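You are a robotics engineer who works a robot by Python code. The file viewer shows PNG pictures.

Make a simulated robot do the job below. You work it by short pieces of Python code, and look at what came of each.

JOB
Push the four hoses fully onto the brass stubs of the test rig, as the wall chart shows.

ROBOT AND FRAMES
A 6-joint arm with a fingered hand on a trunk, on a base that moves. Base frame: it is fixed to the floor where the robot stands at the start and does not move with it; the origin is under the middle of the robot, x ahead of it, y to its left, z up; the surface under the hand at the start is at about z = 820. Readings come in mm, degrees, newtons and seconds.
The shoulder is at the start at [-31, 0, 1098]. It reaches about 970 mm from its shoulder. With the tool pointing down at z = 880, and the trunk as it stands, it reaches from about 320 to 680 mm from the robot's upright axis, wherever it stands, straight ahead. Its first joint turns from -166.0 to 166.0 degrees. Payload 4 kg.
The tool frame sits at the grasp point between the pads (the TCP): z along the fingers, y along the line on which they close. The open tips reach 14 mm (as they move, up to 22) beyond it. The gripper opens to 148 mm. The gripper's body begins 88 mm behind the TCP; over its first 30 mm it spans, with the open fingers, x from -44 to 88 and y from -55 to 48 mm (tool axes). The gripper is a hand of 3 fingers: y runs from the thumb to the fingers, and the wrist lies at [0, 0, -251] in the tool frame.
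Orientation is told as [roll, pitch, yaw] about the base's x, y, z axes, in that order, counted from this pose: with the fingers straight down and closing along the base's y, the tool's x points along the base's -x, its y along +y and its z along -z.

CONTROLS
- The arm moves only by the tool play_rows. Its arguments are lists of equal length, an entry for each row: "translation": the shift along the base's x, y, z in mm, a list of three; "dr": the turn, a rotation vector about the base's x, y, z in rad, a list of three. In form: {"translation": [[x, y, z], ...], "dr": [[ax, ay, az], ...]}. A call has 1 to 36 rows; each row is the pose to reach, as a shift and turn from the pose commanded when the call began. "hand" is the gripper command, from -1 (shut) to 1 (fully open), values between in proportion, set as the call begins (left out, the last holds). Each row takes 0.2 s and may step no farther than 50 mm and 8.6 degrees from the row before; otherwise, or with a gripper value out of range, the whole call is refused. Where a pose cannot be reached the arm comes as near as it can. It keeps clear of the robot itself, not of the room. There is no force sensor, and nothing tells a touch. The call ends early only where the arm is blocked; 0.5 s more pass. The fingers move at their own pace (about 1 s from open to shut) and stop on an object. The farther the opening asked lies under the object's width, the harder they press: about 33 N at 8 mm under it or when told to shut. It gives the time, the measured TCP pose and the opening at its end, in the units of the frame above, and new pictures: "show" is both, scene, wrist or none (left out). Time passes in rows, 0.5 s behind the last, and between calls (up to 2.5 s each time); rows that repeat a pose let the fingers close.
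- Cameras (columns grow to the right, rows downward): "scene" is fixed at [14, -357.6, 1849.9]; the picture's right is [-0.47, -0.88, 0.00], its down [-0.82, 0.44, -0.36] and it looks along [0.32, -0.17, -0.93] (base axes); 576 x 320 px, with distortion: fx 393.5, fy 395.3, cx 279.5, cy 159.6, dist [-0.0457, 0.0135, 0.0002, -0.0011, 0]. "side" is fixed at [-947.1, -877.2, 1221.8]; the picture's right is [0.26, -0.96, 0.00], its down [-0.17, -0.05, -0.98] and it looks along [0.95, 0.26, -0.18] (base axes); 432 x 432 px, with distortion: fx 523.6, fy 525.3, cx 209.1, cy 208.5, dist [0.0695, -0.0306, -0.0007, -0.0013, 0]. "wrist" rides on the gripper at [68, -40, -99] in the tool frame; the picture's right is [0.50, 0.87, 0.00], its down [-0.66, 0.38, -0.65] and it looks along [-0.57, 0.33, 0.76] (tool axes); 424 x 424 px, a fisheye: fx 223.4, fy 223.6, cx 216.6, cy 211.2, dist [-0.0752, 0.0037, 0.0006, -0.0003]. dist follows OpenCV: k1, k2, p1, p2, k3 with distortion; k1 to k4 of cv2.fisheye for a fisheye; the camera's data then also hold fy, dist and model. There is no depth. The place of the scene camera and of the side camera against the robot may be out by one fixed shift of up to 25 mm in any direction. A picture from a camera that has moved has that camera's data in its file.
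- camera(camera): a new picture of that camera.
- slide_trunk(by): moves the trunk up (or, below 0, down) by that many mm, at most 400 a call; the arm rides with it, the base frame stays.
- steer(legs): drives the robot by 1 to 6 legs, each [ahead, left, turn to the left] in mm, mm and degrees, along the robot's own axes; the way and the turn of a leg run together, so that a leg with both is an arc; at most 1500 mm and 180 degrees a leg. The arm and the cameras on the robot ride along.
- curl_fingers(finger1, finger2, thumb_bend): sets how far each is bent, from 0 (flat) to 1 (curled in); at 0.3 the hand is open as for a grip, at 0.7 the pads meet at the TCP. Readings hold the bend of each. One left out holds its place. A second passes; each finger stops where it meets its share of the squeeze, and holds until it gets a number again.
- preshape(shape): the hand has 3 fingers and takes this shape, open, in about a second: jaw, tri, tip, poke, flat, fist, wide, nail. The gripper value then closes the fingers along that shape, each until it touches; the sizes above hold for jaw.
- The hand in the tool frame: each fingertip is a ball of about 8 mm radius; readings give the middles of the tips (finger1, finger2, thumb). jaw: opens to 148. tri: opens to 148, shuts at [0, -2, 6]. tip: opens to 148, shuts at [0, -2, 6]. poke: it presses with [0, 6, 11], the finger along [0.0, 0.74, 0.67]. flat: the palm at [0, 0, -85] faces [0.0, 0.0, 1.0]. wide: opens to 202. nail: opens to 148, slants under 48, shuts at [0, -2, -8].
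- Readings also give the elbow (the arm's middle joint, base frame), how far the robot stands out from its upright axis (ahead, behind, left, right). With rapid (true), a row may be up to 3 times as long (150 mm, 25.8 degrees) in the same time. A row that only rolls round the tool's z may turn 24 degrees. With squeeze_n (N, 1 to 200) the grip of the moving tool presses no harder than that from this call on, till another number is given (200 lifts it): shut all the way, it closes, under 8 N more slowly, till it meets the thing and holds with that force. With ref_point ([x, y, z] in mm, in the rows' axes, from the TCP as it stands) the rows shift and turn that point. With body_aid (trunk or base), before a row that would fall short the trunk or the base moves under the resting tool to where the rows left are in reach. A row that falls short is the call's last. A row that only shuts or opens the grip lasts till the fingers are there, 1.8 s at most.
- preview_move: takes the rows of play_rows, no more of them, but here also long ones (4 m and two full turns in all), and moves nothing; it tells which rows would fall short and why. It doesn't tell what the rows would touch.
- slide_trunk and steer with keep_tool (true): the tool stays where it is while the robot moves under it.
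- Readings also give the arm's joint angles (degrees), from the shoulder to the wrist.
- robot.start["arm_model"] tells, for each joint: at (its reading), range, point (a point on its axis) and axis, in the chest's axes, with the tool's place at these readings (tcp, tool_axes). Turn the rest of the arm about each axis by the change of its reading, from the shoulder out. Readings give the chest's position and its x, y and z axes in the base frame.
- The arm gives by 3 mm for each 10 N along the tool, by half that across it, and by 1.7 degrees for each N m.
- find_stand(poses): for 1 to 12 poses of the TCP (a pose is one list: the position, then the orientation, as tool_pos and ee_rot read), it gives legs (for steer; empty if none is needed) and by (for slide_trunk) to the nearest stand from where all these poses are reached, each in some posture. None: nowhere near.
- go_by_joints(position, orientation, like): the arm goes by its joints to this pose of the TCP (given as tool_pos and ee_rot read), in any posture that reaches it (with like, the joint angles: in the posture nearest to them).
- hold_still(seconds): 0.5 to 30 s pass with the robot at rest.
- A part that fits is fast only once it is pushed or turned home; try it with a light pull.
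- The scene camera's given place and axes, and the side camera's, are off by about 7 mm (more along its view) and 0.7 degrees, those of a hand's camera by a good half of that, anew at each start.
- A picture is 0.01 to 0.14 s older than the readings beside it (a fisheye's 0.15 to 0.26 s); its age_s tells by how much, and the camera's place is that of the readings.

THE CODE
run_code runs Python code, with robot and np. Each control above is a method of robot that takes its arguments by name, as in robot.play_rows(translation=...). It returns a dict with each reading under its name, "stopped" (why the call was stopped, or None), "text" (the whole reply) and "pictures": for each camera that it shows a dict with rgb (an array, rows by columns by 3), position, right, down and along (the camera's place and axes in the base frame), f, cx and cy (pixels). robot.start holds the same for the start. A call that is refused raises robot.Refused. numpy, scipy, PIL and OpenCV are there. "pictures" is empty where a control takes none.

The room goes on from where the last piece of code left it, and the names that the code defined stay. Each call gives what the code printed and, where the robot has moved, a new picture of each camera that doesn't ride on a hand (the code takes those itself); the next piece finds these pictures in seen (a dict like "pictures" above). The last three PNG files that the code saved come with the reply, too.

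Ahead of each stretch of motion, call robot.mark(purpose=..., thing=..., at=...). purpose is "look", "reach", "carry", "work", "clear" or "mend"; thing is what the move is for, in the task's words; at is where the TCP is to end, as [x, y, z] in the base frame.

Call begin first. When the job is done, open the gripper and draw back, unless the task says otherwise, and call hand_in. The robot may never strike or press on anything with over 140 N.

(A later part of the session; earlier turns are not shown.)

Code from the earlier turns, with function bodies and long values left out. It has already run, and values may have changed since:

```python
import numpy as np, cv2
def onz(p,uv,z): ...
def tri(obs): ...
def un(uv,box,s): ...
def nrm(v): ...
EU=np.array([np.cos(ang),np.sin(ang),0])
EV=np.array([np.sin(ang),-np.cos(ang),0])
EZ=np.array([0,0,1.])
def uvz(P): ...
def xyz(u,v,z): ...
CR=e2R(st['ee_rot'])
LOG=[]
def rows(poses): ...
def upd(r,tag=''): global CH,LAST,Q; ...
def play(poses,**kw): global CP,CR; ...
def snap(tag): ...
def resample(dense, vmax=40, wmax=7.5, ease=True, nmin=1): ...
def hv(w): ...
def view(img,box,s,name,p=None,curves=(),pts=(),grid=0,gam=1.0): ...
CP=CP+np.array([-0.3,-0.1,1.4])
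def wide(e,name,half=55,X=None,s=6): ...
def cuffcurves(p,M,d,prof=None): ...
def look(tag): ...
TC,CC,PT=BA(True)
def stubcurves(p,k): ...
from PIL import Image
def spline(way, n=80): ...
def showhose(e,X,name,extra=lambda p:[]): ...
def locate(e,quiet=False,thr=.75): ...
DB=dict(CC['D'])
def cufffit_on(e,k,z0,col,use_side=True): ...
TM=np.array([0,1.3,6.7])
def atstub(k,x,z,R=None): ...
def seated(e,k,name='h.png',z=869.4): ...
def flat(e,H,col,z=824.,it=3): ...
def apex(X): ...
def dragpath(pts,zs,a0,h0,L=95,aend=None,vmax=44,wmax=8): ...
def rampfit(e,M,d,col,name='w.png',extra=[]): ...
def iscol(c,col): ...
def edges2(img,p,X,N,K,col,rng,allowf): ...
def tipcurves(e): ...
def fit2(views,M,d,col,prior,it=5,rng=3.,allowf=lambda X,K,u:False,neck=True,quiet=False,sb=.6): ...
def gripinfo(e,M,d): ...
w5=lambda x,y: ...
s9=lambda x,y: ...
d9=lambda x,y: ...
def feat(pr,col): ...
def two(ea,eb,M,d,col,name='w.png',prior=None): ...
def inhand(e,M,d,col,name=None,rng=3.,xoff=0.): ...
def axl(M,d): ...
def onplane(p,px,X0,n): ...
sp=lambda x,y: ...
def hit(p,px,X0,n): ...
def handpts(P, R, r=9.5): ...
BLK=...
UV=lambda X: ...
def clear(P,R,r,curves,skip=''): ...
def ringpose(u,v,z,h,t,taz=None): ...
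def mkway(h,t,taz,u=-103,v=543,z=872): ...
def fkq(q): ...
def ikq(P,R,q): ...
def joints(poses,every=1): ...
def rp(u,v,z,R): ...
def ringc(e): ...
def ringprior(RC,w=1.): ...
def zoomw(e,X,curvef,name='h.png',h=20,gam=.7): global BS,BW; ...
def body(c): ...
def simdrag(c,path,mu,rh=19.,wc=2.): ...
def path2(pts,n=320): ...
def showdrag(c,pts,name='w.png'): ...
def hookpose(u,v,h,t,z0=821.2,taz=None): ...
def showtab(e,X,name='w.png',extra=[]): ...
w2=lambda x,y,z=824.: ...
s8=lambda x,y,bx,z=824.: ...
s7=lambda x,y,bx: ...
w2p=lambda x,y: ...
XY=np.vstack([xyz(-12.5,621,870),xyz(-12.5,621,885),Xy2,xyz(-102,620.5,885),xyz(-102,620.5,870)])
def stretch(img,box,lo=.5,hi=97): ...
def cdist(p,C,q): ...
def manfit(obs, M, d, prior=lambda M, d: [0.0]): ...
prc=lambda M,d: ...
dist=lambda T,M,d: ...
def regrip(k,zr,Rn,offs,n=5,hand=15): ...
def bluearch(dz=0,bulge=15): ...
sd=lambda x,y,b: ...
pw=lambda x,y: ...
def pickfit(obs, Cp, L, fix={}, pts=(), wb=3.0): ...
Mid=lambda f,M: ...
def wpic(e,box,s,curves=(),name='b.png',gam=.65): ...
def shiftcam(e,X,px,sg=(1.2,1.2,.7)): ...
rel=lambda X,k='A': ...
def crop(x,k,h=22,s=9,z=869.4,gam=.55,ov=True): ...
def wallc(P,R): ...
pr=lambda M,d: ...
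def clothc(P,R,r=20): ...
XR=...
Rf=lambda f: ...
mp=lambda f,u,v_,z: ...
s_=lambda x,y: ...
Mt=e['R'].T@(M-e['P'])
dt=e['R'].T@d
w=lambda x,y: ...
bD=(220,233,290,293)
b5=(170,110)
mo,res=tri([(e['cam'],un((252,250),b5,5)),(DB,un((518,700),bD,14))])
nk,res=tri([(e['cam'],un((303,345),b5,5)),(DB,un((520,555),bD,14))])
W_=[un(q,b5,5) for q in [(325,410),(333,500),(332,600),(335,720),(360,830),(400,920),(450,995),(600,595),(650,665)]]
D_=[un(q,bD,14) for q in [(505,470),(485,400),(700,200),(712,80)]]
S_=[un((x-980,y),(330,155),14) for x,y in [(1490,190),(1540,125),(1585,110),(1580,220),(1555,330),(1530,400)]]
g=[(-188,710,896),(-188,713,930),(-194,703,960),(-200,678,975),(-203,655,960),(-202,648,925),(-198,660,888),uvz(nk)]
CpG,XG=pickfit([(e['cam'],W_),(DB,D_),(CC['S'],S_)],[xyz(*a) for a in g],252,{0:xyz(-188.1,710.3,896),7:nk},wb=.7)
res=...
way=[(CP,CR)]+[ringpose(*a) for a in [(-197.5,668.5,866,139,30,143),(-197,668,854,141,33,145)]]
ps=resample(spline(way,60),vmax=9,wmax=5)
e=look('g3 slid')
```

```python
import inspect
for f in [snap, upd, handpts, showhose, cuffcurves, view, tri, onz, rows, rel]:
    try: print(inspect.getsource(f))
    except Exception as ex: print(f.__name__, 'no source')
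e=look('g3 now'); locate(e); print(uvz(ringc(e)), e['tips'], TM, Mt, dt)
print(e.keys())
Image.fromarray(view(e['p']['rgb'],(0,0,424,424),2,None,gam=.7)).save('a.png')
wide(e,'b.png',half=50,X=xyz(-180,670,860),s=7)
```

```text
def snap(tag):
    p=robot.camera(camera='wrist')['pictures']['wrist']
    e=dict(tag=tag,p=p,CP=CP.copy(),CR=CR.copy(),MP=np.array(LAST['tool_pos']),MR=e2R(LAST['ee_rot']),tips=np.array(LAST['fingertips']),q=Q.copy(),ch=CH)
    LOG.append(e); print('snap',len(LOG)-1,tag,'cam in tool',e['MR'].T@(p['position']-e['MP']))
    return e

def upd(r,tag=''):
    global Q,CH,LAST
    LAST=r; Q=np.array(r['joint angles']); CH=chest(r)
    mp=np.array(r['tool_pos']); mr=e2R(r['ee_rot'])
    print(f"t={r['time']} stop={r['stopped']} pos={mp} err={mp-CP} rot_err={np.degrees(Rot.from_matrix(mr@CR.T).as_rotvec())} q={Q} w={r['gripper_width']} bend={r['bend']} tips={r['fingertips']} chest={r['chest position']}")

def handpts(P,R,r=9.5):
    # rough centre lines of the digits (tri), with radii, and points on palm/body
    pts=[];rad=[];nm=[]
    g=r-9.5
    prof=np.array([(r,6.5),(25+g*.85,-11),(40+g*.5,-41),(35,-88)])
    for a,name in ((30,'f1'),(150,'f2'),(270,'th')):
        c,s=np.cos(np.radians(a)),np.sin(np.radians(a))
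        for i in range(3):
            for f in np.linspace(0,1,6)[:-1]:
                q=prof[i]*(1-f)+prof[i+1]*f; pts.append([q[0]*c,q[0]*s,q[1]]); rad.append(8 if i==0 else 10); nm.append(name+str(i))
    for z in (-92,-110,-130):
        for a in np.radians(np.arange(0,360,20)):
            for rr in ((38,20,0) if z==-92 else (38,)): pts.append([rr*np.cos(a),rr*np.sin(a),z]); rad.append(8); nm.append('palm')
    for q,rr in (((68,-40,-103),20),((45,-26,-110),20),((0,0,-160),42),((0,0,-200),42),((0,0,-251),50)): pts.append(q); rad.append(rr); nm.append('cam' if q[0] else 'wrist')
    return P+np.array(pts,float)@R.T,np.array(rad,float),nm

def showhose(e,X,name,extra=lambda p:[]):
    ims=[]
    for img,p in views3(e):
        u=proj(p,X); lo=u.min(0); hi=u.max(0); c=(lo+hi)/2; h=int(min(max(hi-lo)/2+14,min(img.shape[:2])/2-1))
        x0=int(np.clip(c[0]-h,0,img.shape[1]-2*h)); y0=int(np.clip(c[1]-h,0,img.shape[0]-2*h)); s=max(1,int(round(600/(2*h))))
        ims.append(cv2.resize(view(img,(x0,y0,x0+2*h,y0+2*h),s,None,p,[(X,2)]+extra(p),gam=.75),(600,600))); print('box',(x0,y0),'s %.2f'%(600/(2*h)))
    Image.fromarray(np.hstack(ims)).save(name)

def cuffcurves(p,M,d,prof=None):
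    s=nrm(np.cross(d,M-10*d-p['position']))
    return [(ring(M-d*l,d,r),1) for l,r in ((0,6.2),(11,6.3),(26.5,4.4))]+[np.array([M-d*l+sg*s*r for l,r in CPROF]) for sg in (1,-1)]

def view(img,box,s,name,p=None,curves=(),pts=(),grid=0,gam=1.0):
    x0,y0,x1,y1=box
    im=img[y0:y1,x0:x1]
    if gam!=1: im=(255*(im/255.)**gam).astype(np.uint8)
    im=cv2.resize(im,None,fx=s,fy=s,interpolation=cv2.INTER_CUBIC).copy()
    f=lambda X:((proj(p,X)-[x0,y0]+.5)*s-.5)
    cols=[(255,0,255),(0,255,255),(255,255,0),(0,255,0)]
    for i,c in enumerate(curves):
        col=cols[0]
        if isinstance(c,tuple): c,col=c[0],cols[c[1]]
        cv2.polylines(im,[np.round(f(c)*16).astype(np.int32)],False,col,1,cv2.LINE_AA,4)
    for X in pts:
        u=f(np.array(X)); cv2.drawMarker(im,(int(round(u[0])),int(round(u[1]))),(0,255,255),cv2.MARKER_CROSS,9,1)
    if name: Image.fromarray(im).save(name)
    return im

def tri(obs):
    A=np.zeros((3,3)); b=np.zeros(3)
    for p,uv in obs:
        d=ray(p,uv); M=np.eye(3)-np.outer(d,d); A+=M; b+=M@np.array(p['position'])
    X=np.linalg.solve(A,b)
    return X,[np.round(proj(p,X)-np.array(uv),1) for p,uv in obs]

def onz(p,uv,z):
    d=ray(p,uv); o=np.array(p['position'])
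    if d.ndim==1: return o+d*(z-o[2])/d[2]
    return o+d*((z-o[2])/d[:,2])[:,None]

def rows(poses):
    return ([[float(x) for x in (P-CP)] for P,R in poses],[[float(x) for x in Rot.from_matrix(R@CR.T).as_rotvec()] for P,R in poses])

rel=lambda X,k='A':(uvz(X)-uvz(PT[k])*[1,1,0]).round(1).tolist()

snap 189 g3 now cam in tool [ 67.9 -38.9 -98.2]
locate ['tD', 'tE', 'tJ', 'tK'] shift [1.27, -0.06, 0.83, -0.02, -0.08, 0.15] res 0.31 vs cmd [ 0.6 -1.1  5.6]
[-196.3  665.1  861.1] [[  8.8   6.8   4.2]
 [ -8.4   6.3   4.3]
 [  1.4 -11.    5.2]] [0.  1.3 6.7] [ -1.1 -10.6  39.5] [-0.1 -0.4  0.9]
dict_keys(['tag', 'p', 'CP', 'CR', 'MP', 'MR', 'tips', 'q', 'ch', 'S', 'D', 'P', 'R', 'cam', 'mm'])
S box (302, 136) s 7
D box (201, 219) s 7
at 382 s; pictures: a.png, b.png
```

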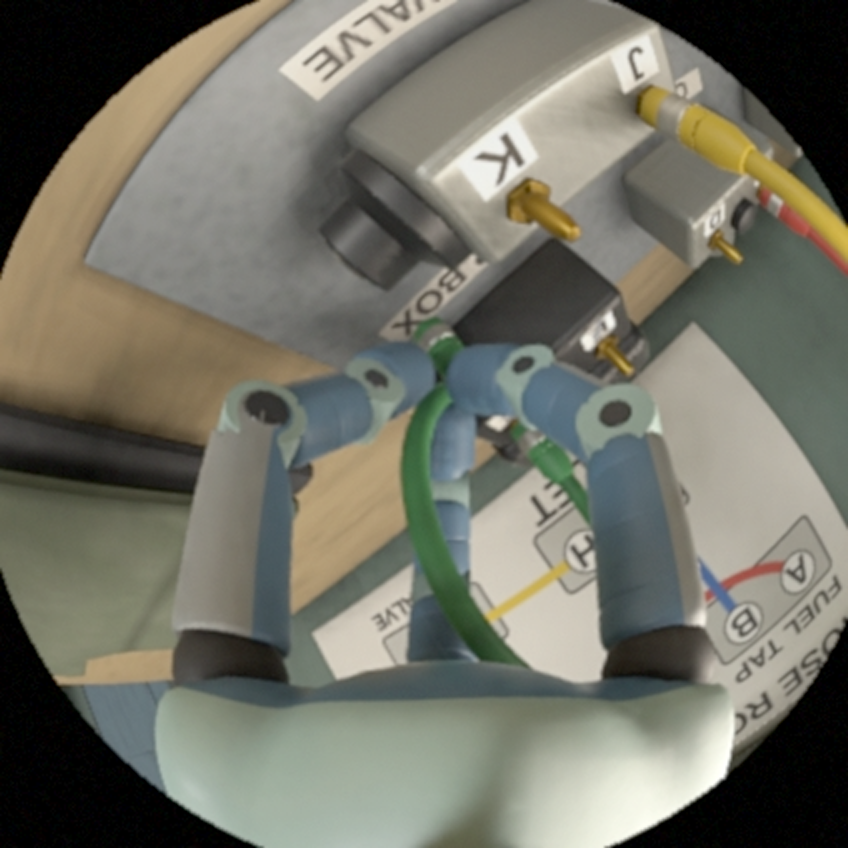

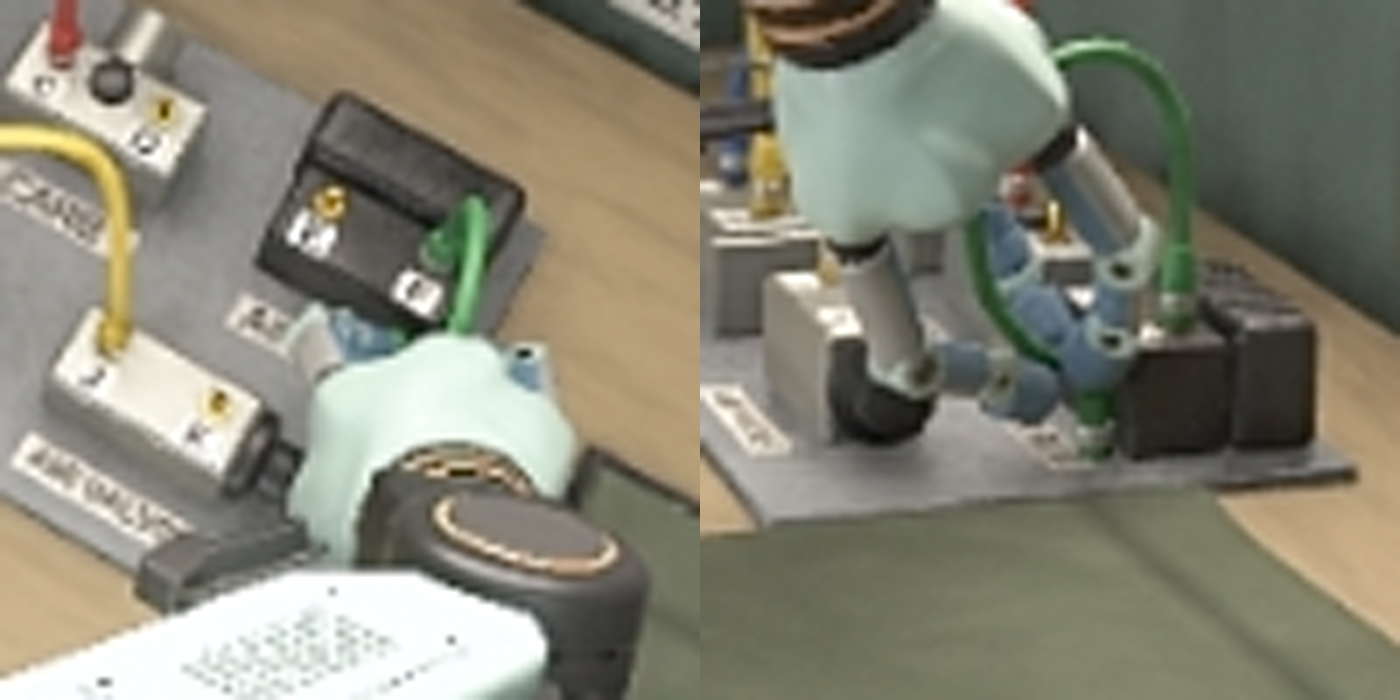

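```python
for L in LOG[-14:]:
    t=L['tips']; c=t[:,:2].mean(0); print(L['tag'], np.linalg.norm(t[:,:2]-c,axis=1).round(1), t[:,2])
print(uvz(CP+CR@TM))
way=[(CP,CR),ringpose(-197.5,666,863,141,33,145),ringpose(-203,653,871,140,31,144)]
ps=[(CP,CR)]+resample(spline(way,40),vmax=9,wmax=4)
ps+= [ps[-1]]*2
print(len(ps)); print(joints(ps).round(0)[[0,-1]])
for P,R in ps[::2]: print(uvz(P+R@TM), clear(P,R,10,{'Y':XY}))
```

```text
g Fpull [ 9.1 11.2  8.7] [6.7 7.5 5.4]
g Fout [22.1 22.3 22.3] [6.1 6.  6. ]
g2 pre [19.4 19.  19.3] [5.5 6.5 6.2]
g2 at [19.4 19.  19.3] [5.5 6.5 6.2]
g2 grip [11.2  9.4  8.5] [7.3 6.9 7. ]
g2 hover [9.2 7.5 6.3] [5.5 5.8 6.8]
g2 near [8.5 6.1 5.6] [5.8 5.9 5.2]
g2 hook [8.5 6.1 5.6] [5.8 5.9 5.2]
g2 ring [7.3 7.3 7.2] [5.1 6.1 6.9]
g2 catch [19.6 19.9 20.5] [5.6 6.8 6. ]
g3 pre [19.6 19.9 20.5] [5.6 6.8 6. ]
g3 at [19.6 19.9 20.5] [5.6 6.8 6. ]
g3 slid [10.2 10.6 11.7] [4.2 4.3 5.2]
g3 now [10.2 10.6 11.7] [4.2 4.3 5.2]
[-197.  668.  854.]
8
[[ 81.  53.  80.  61.  36. -88.]
 [ 82.  50.  82.  57.  36. -84.]]
[-197.  668.  854.] {'Y': (59, 'f12'), 'rig': (10, 'f20', 'air')}
[-197.4  666.3  862.6] {'Y': (60, 'f12'), 'rig': (12, 'f20', 'air')}
[-202.   655.4  870. ] {'Y': (62, 'f12'), 'rig': (22, 'f11', 'valve')}
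[-203.  653.  871.] {'Y': (63, 'f12'), 'rig': (22, 'f11', 'valve')}
at 382 s; pictures: none, as the robot has not moved
```

```python
robot.mark(purpose='mend',thing='free end of the green hose',at=[float(x) for x in ps[-1][0]])
r=play(ps,hand=-1)
e=look('g3 out'); locate(e); print(uvz(ringc(e)), e['tips'])
Image.fromarray(view(e['p']['rgb'],(130,110,310,290),5,None,gam=.7)).save('a.png')
wide(e,'b.png',half=40,X=xyz(-195,665,865),s=9)
```

```text
t=383.7 stop=None pos=[ 161.3 -660.2  877.5] err=[1.5 1.  1.4] rot_err=[-0.1  0.1 -0.1] q=[ 81.5  49.8   0.   82.8  57.1  35.8 -84.6] w=11.9 bend=[0.71, 0.71, 0.68] tips=[[8.3, 5.9, 3.4], [-7.0, 5.3, 2.9], [-0.1, -9.2, 3.1]] chest=[-60.3, -0.2, 1103.1]
snap 190 g3 out cam in tool [ 68.  -40.2 -97.7]
locate ['tD', 'tE', 'tJ', 'tK', 'l3'] shift [0.35, -0.07, 0.52, -0.05, -0.1, 0.11] res 0.38 vs cmd [ 1.8 -0.8  1.2]
[-201.9  649.9  875. ] [[ 8.3  5.9  3.4]
 [-7.   5.3  2.9]
 [-0.1 -9.2  3.1]]
S box (317, 150) s 9
D box (211, 229) s 9
at 384 s; pictures: scene, side, a.png, b.png
```

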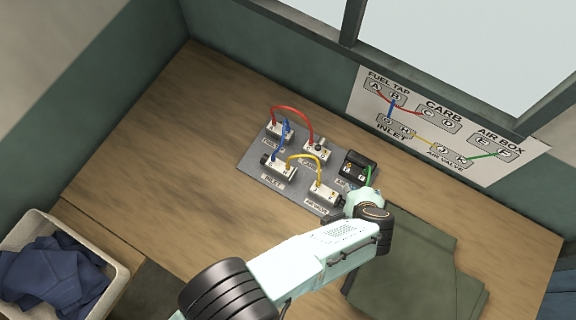

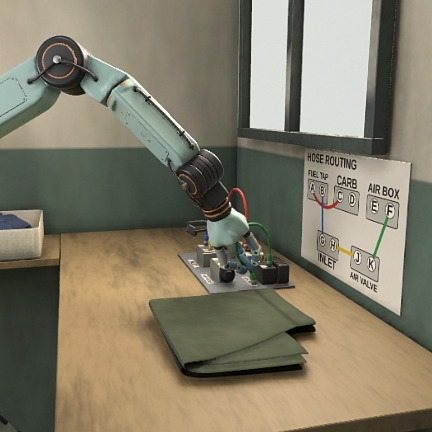

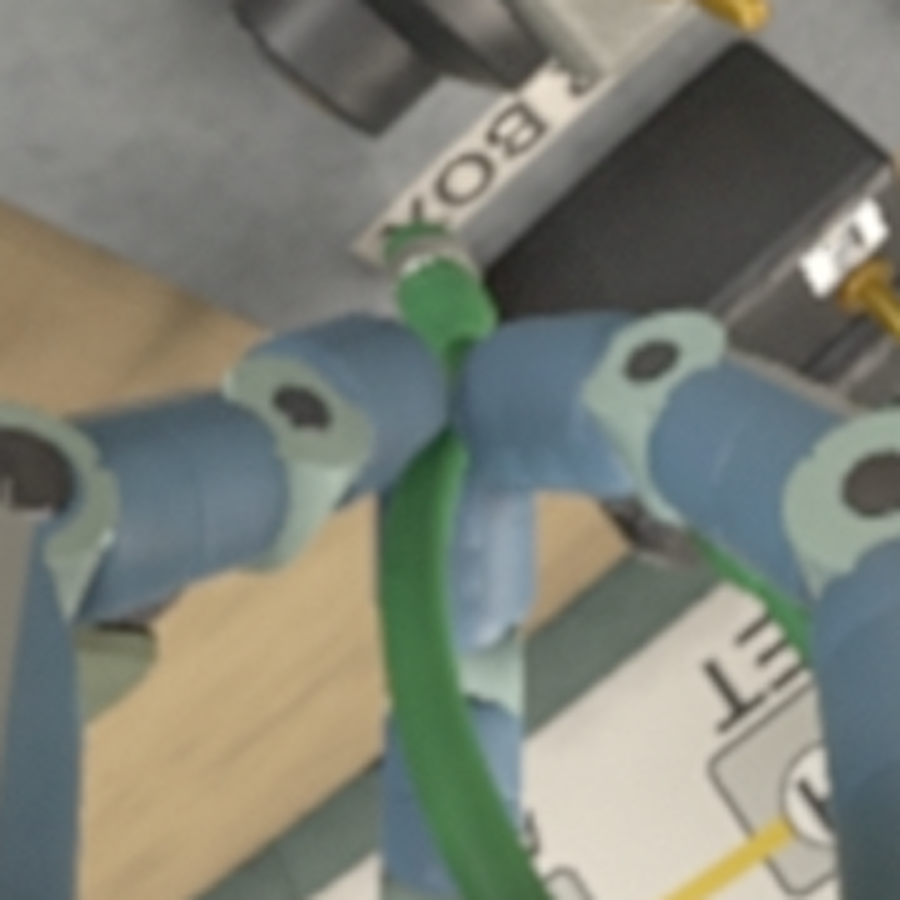

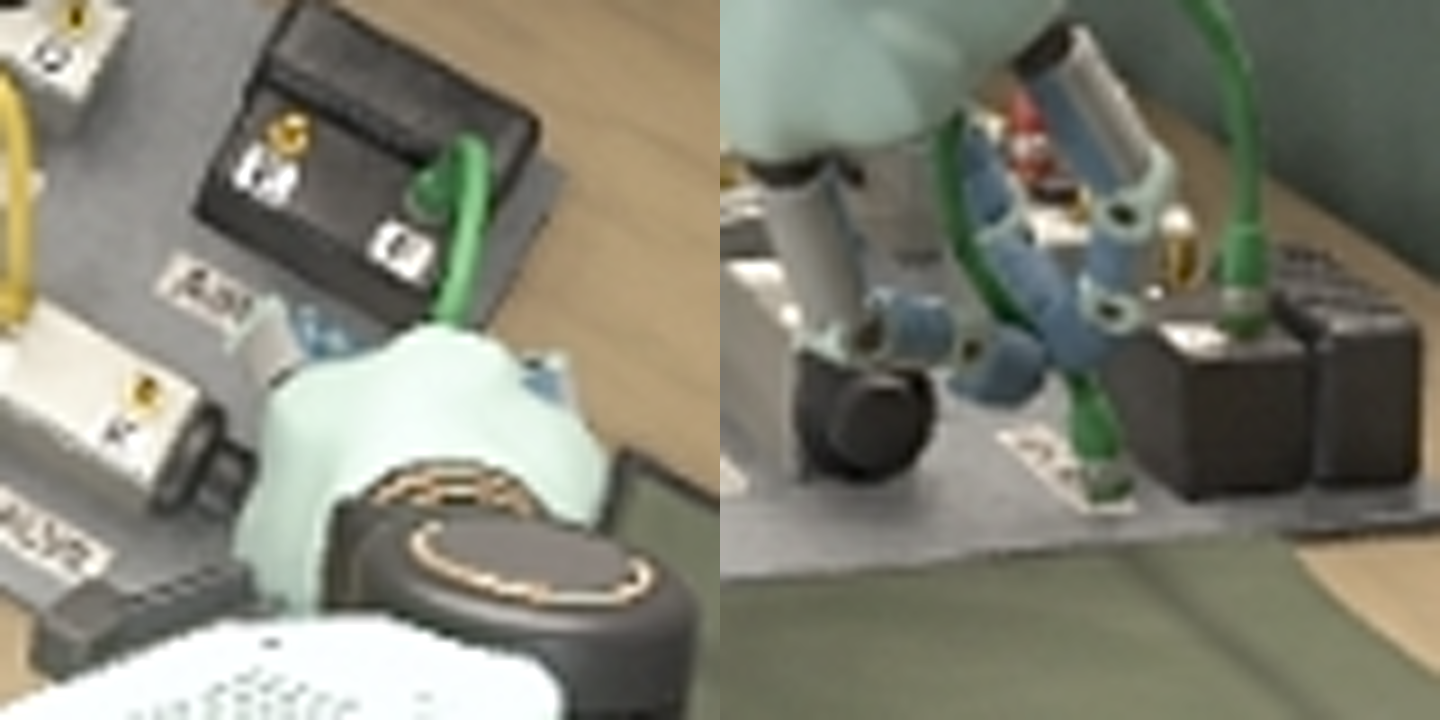

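```python
un_=un
W=lambda x,y:np.array([130+(x+.5)/5-.5,110+(y+.5)/5-.5])
Sd=lambda x,y:np.array([211+(x-720+.5)/9-.5,229+(y+.5)/9-.5])
Mx,res=tri([(e['cam'],W(420,250)),(DB,Sd(1108,492))]); print(uvz(Mx),res)
Nx,res=tri([(e['cam'],W(462,335)),(DB,Sd(1088,402))]); print(uvz(Nx),res)
d=nrm(Mx-Nx); print(np.linalg.norm(Mx-Nx),[d@EU,d@EV,d[2]])
zoomw(e,Mx-d*13,lambda p:cuffcurves(p,Mx,d),h=20)
```

```text
[-195.4  672.4  829.6] [array([-0.5, -0.5]), array([ 0.2, -0.2])]
[-196.6  665.7  853.3] [array([0.1, 0.2]), array([-0.,  0.])]
24.733947399386814 [np.float64(0.047804075975355166), np.float64(0.27087103457882705), np.float64(-0.9614279239476761)]
BW (197, 147, 237, 187) s 15 BS (242, 267, 262, 287) s 30
at 384 s; pictures: h.png
```

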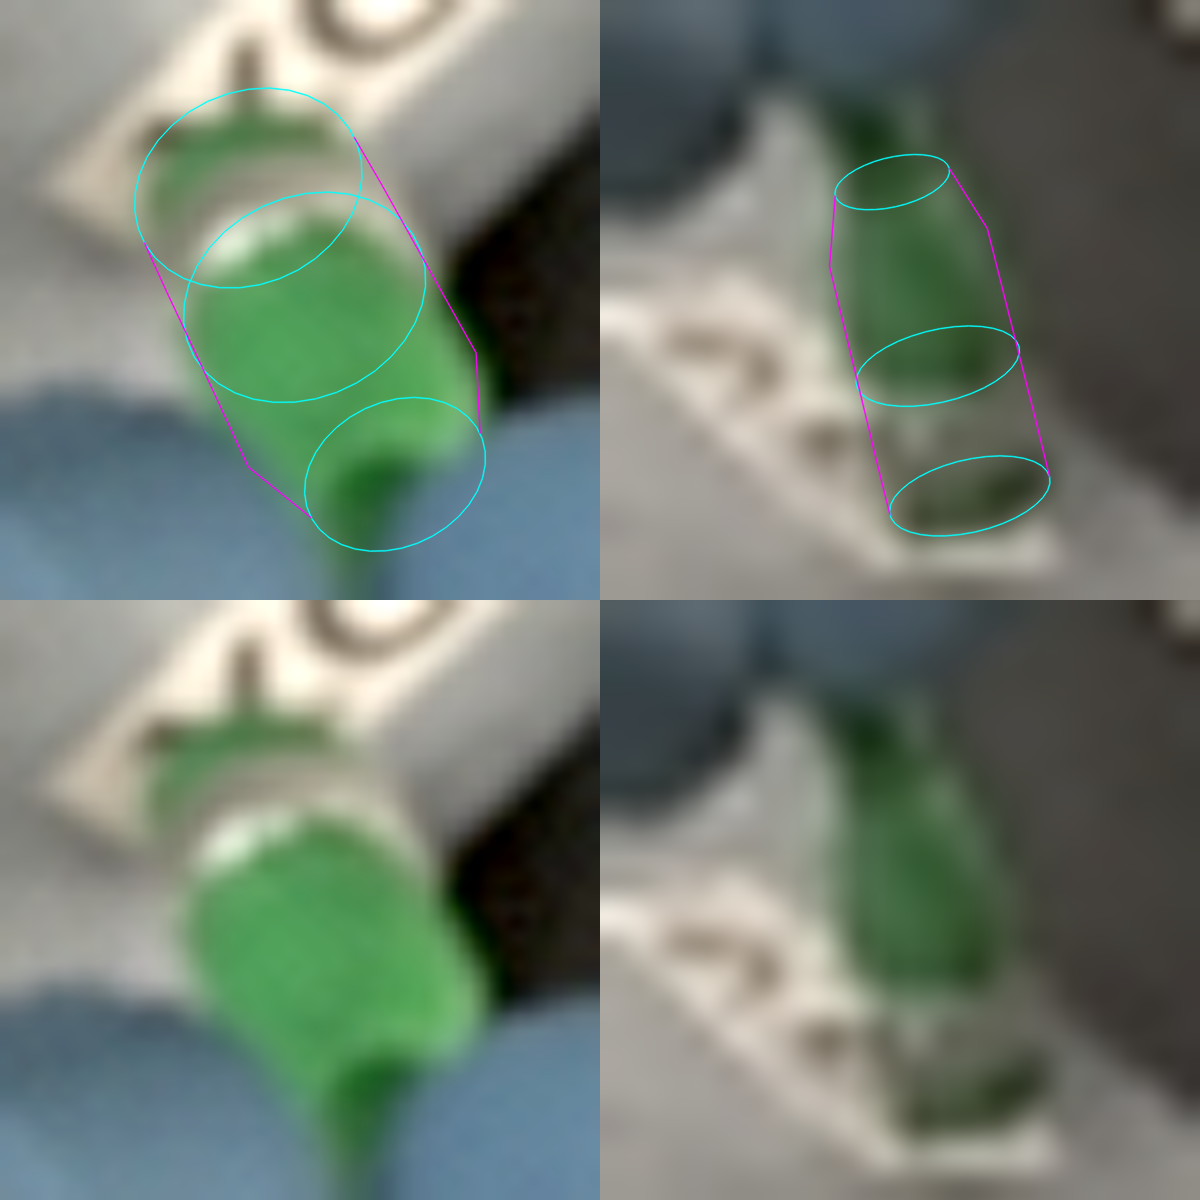

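```python
way=[(CP,CR),ringpose(-200.5,659,866,139,27,142),ringpose(-197.5,667.5,859,137,21,138)]
ps=[(CP,CR),(CP,CR)]+resample(spline(way,40),vmax=8,wmax=4)
ps+= [ps[-1]]*2
print(len(ps)); print(joints(ps).round(0)[[0,-1]])
for P,R in ps[::2]: print(uvz(P+R@TM), clear(P,R,18,{'Y':XY}))
robot.mark(purpose='mend',thing='free end of the green hose',at=[float(x) for x in ps[-1][0]])
r=play(ps,hand=hv(19))
e=look('g4 at'); locate(e); print(uvz(ringc(e)), e['tips'])
Image.fromarray(view(e['p']['rgb'],(130,110,310,290),5,None,gam=.7)).save('a.png')
wide(e,'b.png',half=40,X=xyz(-195,665,865),s=9)
```

```text
9
[[ 82.  50.  83.  57.  36. -84.]
 [ 78.  53.  72.  33.  39. -57.]]
[-203.  653.  871.] {'Y': (60, 'f12'), 'rig': (19, 'f10', 'valve')}
[-202.3  654.6  869.7] {'Y': (59, 'f12'), 'rig': (19, 'f10', 'valve')}
[-199.2  662.5  863.1] {'Y': (56, 'f12'), 'rig': (14, 'f20', 'air')}
[-197.5  667.5  859. ] {'Y': (57, 'f12'), 'rig': (9, 'f20', 'air')}
[-197.5  667.5  859. ] {'Y': (57, 'f12'), 'rig': (9, 'f20', 'air')}
t=386.3 stop=None pos=[ 173.6 -672.   864.5] err=[ 0.6 -0.9 -0.3] rot_err=[-0.2  0.   0. ] q=[ 77.5  53.4   0.   72.4  33.3  38.8 -56.9] w=19.3 bend=[0.65, 0.64, 0.65] tips=[[15.3, 9.0, 5.9], [-16.6, 8.4, 5.8], [-0.1, -18.5, 5.7]] chest=[-60.4, -0.0, 1103.1]
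snap 191 g4 at cam in tool [ 68.  -40.  -99.6]
locate ['tD', 'tE', 'tF', 'l4', 'l5'] shift [0.58, 1.11, 1.05, 0.02, -0.05, -0.03] res 0.2 vs cmd [ 0.8 -1.   1. ]
[-197.6  664.8  860.2] [[ 15.3   9.    5.9]
 [-16.6   8.4   5.8]
 [ -0.1 -18.5   5.7]]
S box (317, 150) s 9
D box (211, 229) s 9
at 386 s; pictures: scene, side, a.png, b.png
```

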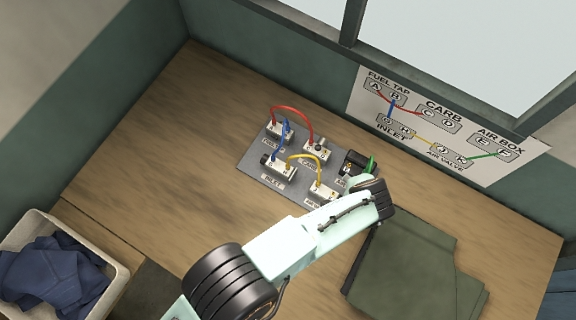

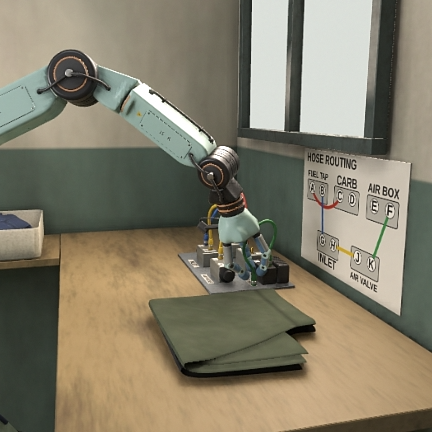

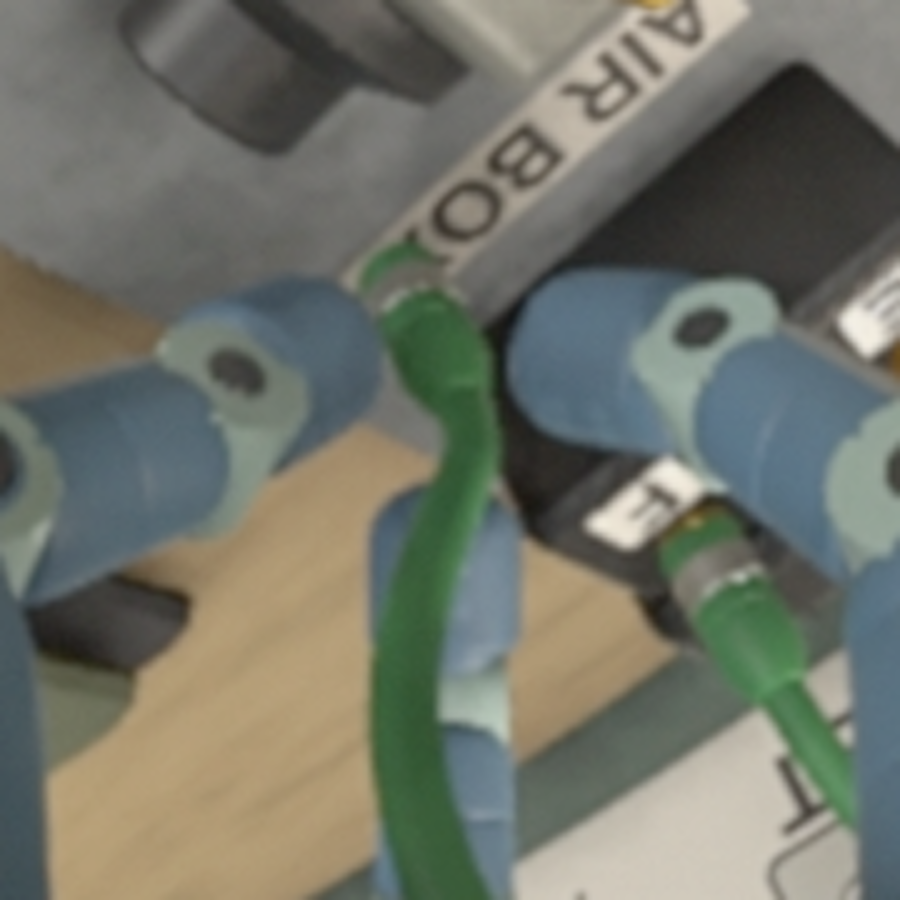

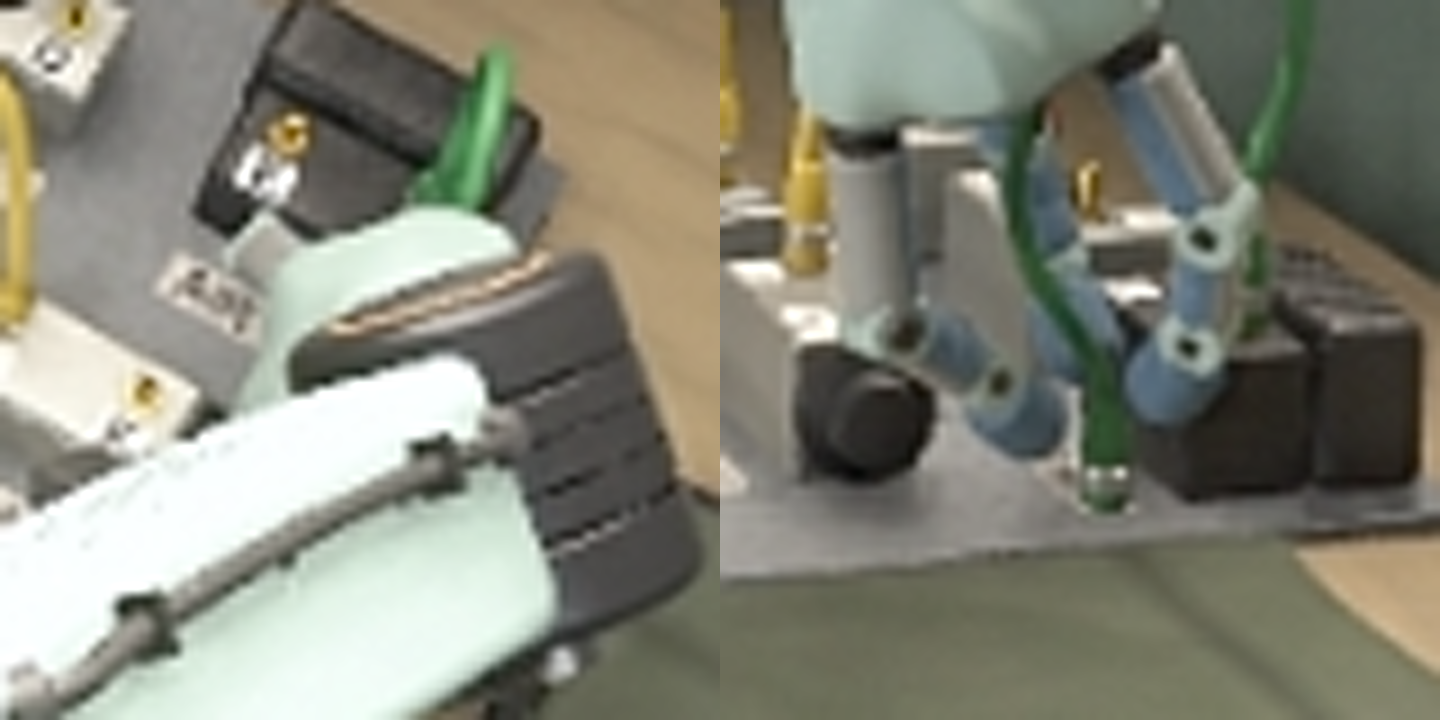

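```python
Mx,res=tri([(e['cam'],W(400,275)),(DB,Sd(1106,503))]); print(uvz(Mx),res)
Nx,res=tri([(e['cam'],W(462,400)),(DB,Sd(1106,398))]); print(uvz(Nx),res)
d=nrm(Mx-Nx); print(np.linalg.norm(Mx-Nx),[d@EU,d@EV,d[2]])
zoomw(e,Mx-d*15,lambda p:cuffcurves(p,Mx,d),h=30)
```

```text
[-196.4  671.1  826.7] [array([-0., -0.]), array([ 0., -0.])]
[-196.1  670.7  853.9] [array([0., 0.]), array([-0.,  0.])]
27.230783022699015 [np.float64(-0.01364639592186523), np.float64(0.015637026626154873), np.float64(-0.9997846064411257)]
BW (186, 147, 246, 207) s 10 BS (243, 268, 263, 288) s 30
at 386 s; pictures: h.png
```

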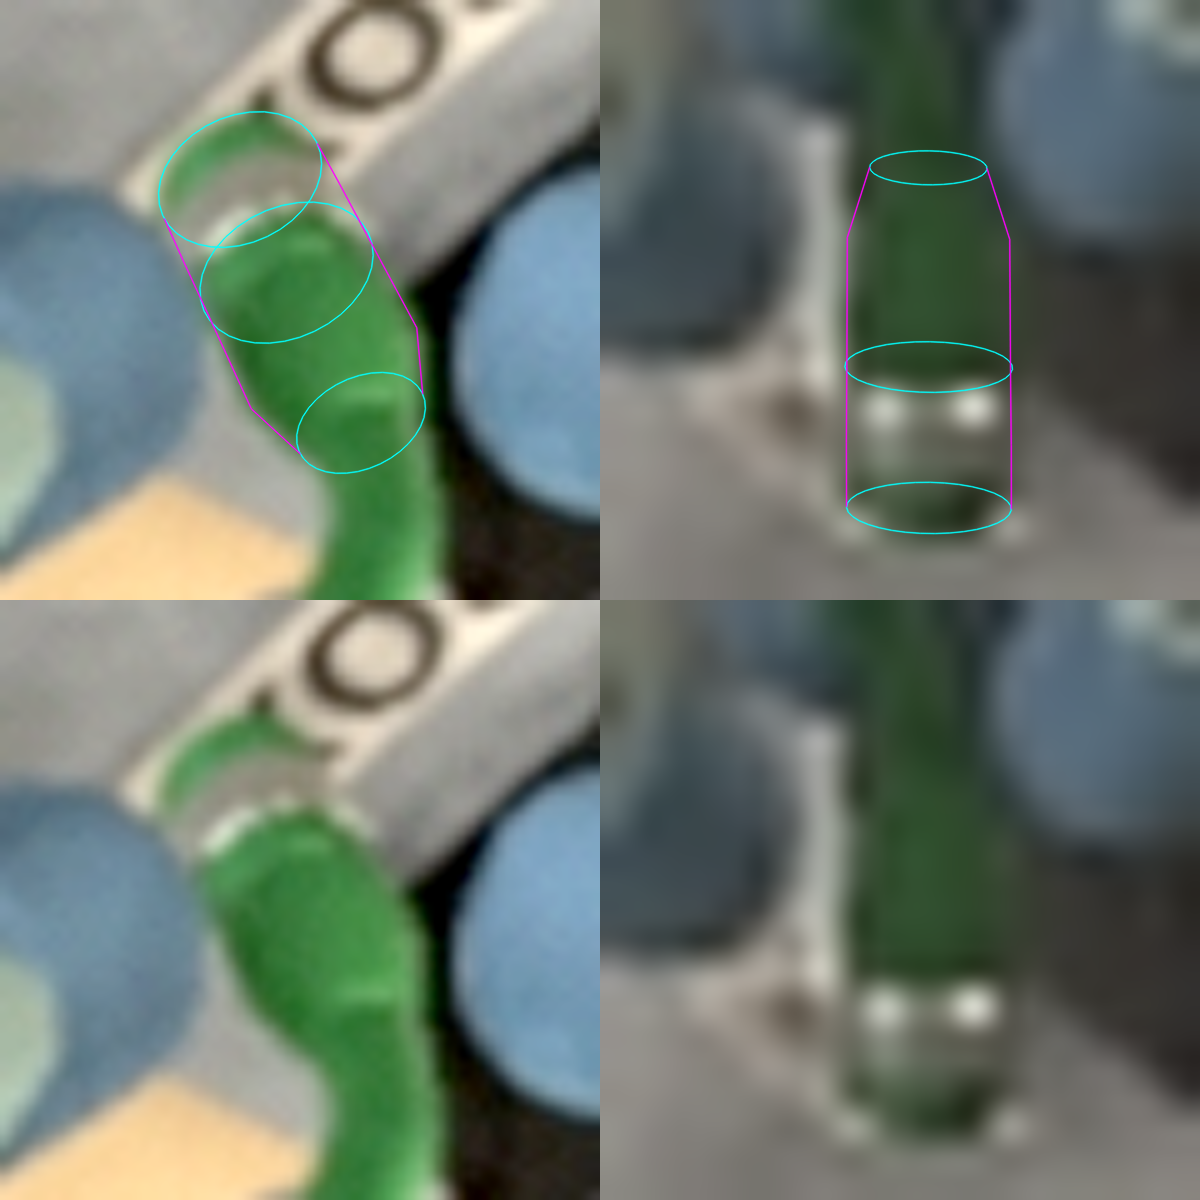

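```python
tg=ringpose(-197.1,670.3,855.0,136,19,137)
print(clear(*tg,18,{'Y':XY}))
ps=resample(spline([(CP,CR),tg],10),vmax=4,wmax=3,ease=False,nmin=2)+[tg]
robot.mark(purpose='mend',thing='free end of the green hose',at=[float(x) for x in tg[0]])
r=play(ps)
r=play([tg,tg],hand=-1)
e=look('g4 grip'); locate(e); print(uvz(ringc(e)), e['tips'])
Image.fromarray(view(e['p']['rgb'],(130,110,310,290),5,None,gam=.7)).save('a.png')
wide(e,'b.png',half=40,X=xyz(-195,665,865),s=9)
```

```text
{'Y': (51, 'cam'), 'rig': (7, 'f20', 'air')}
t=387.3 stop=None pos=[ 174.1 -673.   860.8] err=[-0.9  0.4 -0.1] rot_err=[-0.1  0.1  0. ] q=[ 76.9  54.6   0.   69.8  29.4  40.8 -51.9] w=19.3 bend=[0.65, 0.64, 0.65] tips=[[15.3, 9.0, 5.9], [-16.6, 8.4, 5.8], [-0.1, -18.5, 5.7]] chest=[-60.3, 0.1, 1103.1]
t=388.6 stop=None pos=[ 173.9 -672.9  862.9] err=[-1.1  0.5  2. ] rot_err=[-0.  -0.1  0. ] q=[ 76.9  54.5   0.   69.8  29.4  40.9 -51.9] w=0.2 bend=[0.67, 0.68, 0.7] tips=[[10.2, 4.5, 7.8], [-9.2, 5.5, 7.3], [0.8, -7.9, 5.9]] chest=[-60.5, 0.3, 1103.0]
snap 192 g4 grip cam in tool [ 67.6 -39.1 -99. ]
locate ['tD', 'tE', 'l4', 'l5'] shift [1.31, 0.17, 1.21, -0.02, 0.01, 0.02] res 0.18 vs cmd [ 0.5 -1.2  3.1]
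[-196.1  668.5  857.7] [[10.2  4.5  7.8]
 [-9.2  5.5  7.3]
 [ 0.8 -7.9  5.9]]
S box (317, 150) s 9
D box (211, 229) s 9
at 389 s; pictures: scene, side, a.png, b.png
```

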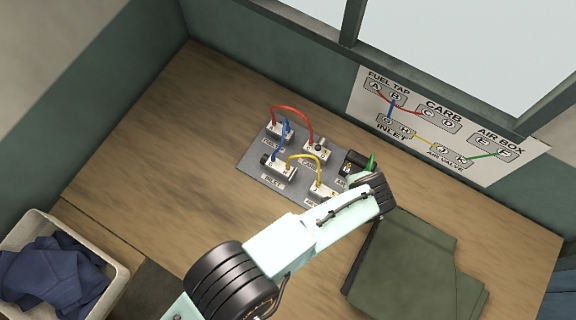

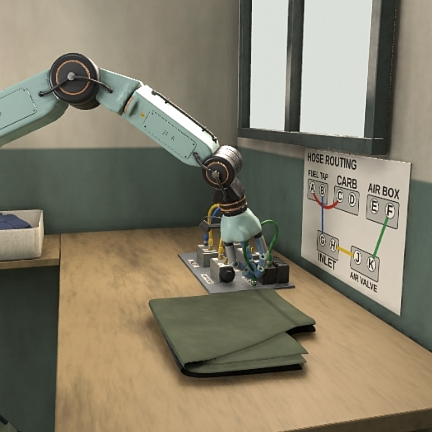

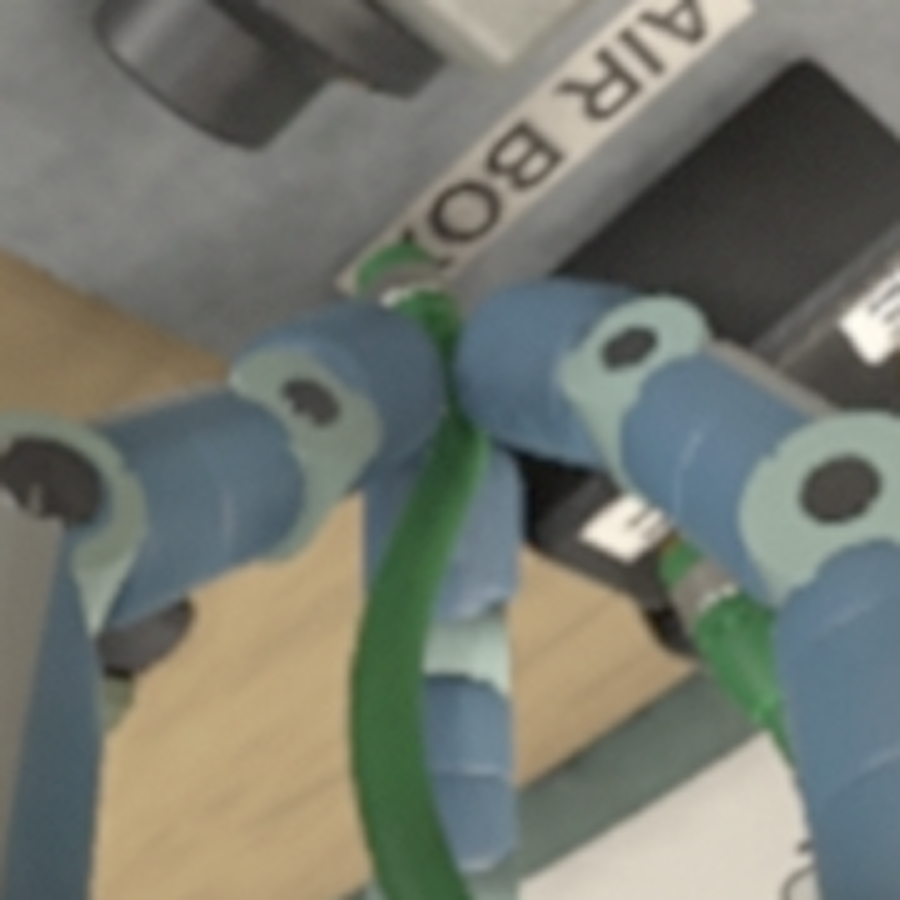

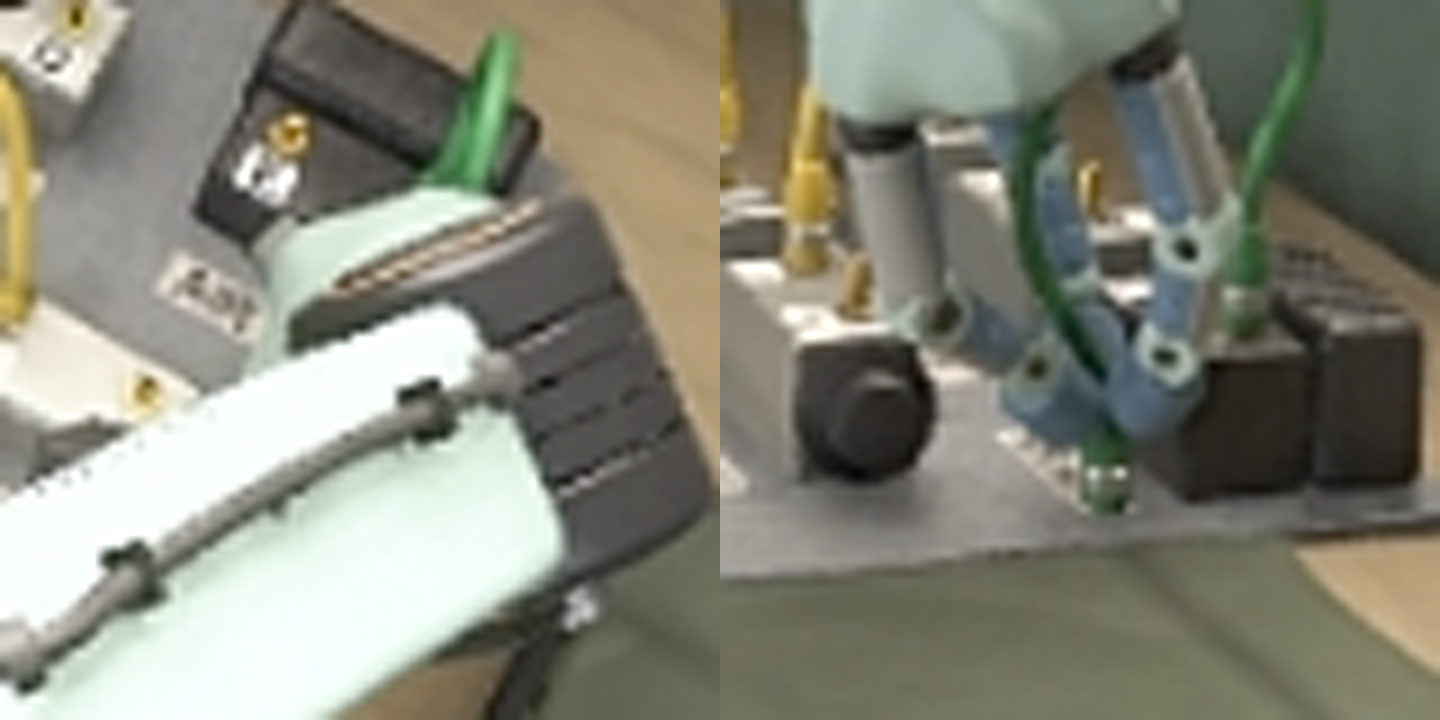

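```python
way=[(CP,CR),ringpose(-197,664,886,132,19,134),ringpose(-180,644,915,118,16,124),ringpose(-146.8,620,921,102,13,110)]
ps=resample(spline(way,80),vmax=16,wmax=6)
ps+=[ps[-1]]*2
print(len(ps)); print(joints(ps).round(0)[::3])
for P,R in ps[::2]: print(uvz(P+R@TM), clear(P,R,10,{'Y':XY,'R':XR}))
print(robot.preview_move(translation=rows(ps)[0],dr=rows(ps)[1])['text'][:400])
```

```text
12
[[ 77.  54.  70.  29.  41. -51.]
 [ 77.  49.  73.  25.  42. -40.]
 [ 74.  43.  79.  18.  42. -17.]
 [ 71.  41.  82.  13.  42.  -0.]]
[-197.5  669.7  859.9] {'Y': (53, 'cam'), 'R': (128, 'f12'), 'rig': (9, 'f20', 'air')}
[-197.3  664.7  883.9] {'Y': (62, 'f12'), 'R': (129, 'f12'), 'rig': (21, 'f20', 'air')}
[-188.4  652.2  906.9] {'Y': (55, 'f12'), 'R': (126, 'f12'), 'rig': (35, 'th0', 'valve')}
[-170.5  636.4  919.1] {'Y': (42, 'f11'), 'R': (117, 'f12'), 'rig': (32, 'th0', 'K')}
[-150.9  622.7  921. ] {'Y': (26, 'f11'), 'R': (107, 'f12'), 'rig': (28, 'th0', 'K')}
[-146.8  620.   921. ] {'Y': (22, 'f11'), 'R': (105, 'f12'), 'rig': (29, 'th0', 'K')}
every row is in reach
fingertips at the last pose, as now bent (base frame): [[206.0, -608.0, 921.0], [188.0, -613.0, 920.0], [194.0, -598.0, 919.0]]
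at 389 s; pictures: scene, side
```

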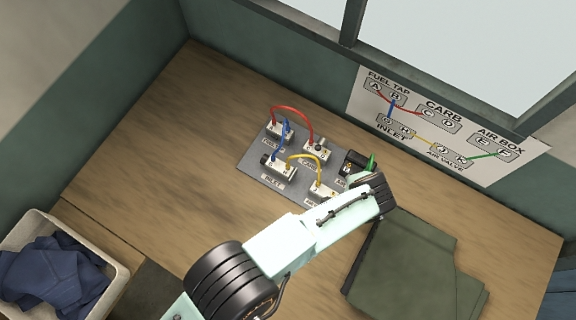

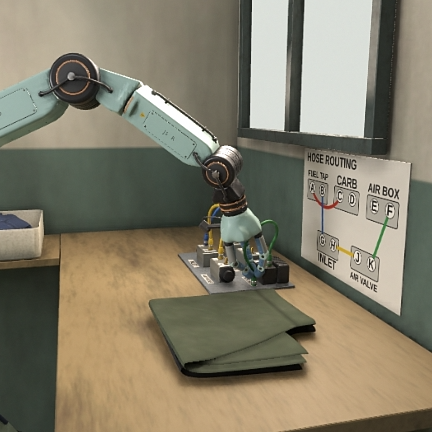

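```python
robot.mark(purpose='carry',thing='free end of the green hose, to stub K',at=[float(x) for x in ps[-1][0]])
r=play(ps)
e=look('g4 hover'); locate(e); print(uvz(ringc(e)), e['tips'])
Image.fromarray(view(e['p']['rgb'],(130,110,310,290),5,None,gam=.7)).save('a.png')
wide(e,'b.png',half=40,X=xyz(-150,635,900),s=9)
Mg=ringc(e)-[0,0,30.5]; zoomw(e,Mg+[0,0,3],lambda p:cuffcurves(p,Mg,-EZ)+stubcurves(p,'K'),h=30)
```

```text
t=391.1 stop=None pos=[ 193.1 -603.9  928.4] err=[-0.7  0.2  1.2] rot_err=[ 0.1  0.  -0. ] q=[70.9 40.6  0.  82.3 12.7 41.9 -0.2] w=0.2 bend=[0.68, 0.68, 0.7] tips=[[10.2, 4.5, 7.8], [-9.2, 5.5, 7.3], [0.8, -7.9, 5.9]] chest=[-60.3, -0.2, 1103.1]
snap 193 g4 hover cam in tool [ 68.6 -38.9 -98.6]
locate ['tC', 'tD', 'tE', 'tJ', 'tK', 'l3', 'l4', 'l5'] shift [0.4, -0.63, 0.26, 0.02, -0.01, 0.1] res 0.23 vs cmd [-0.3 -0.6  0.8]
[-146.3  619.1  921.4] [[10.2  4.5  7.8]
 [-9.2  5.5  7.3]
 [ 0.8 -7.9  5.9]]
S box (298, 147) s 9
D box (192, 210) s 9
BW (181, 138, 241, 198) s 10 BS (215, 241, 235, 261) s 30
at 391 s; pictures: scene, side, a.png, b.png, h.png
```

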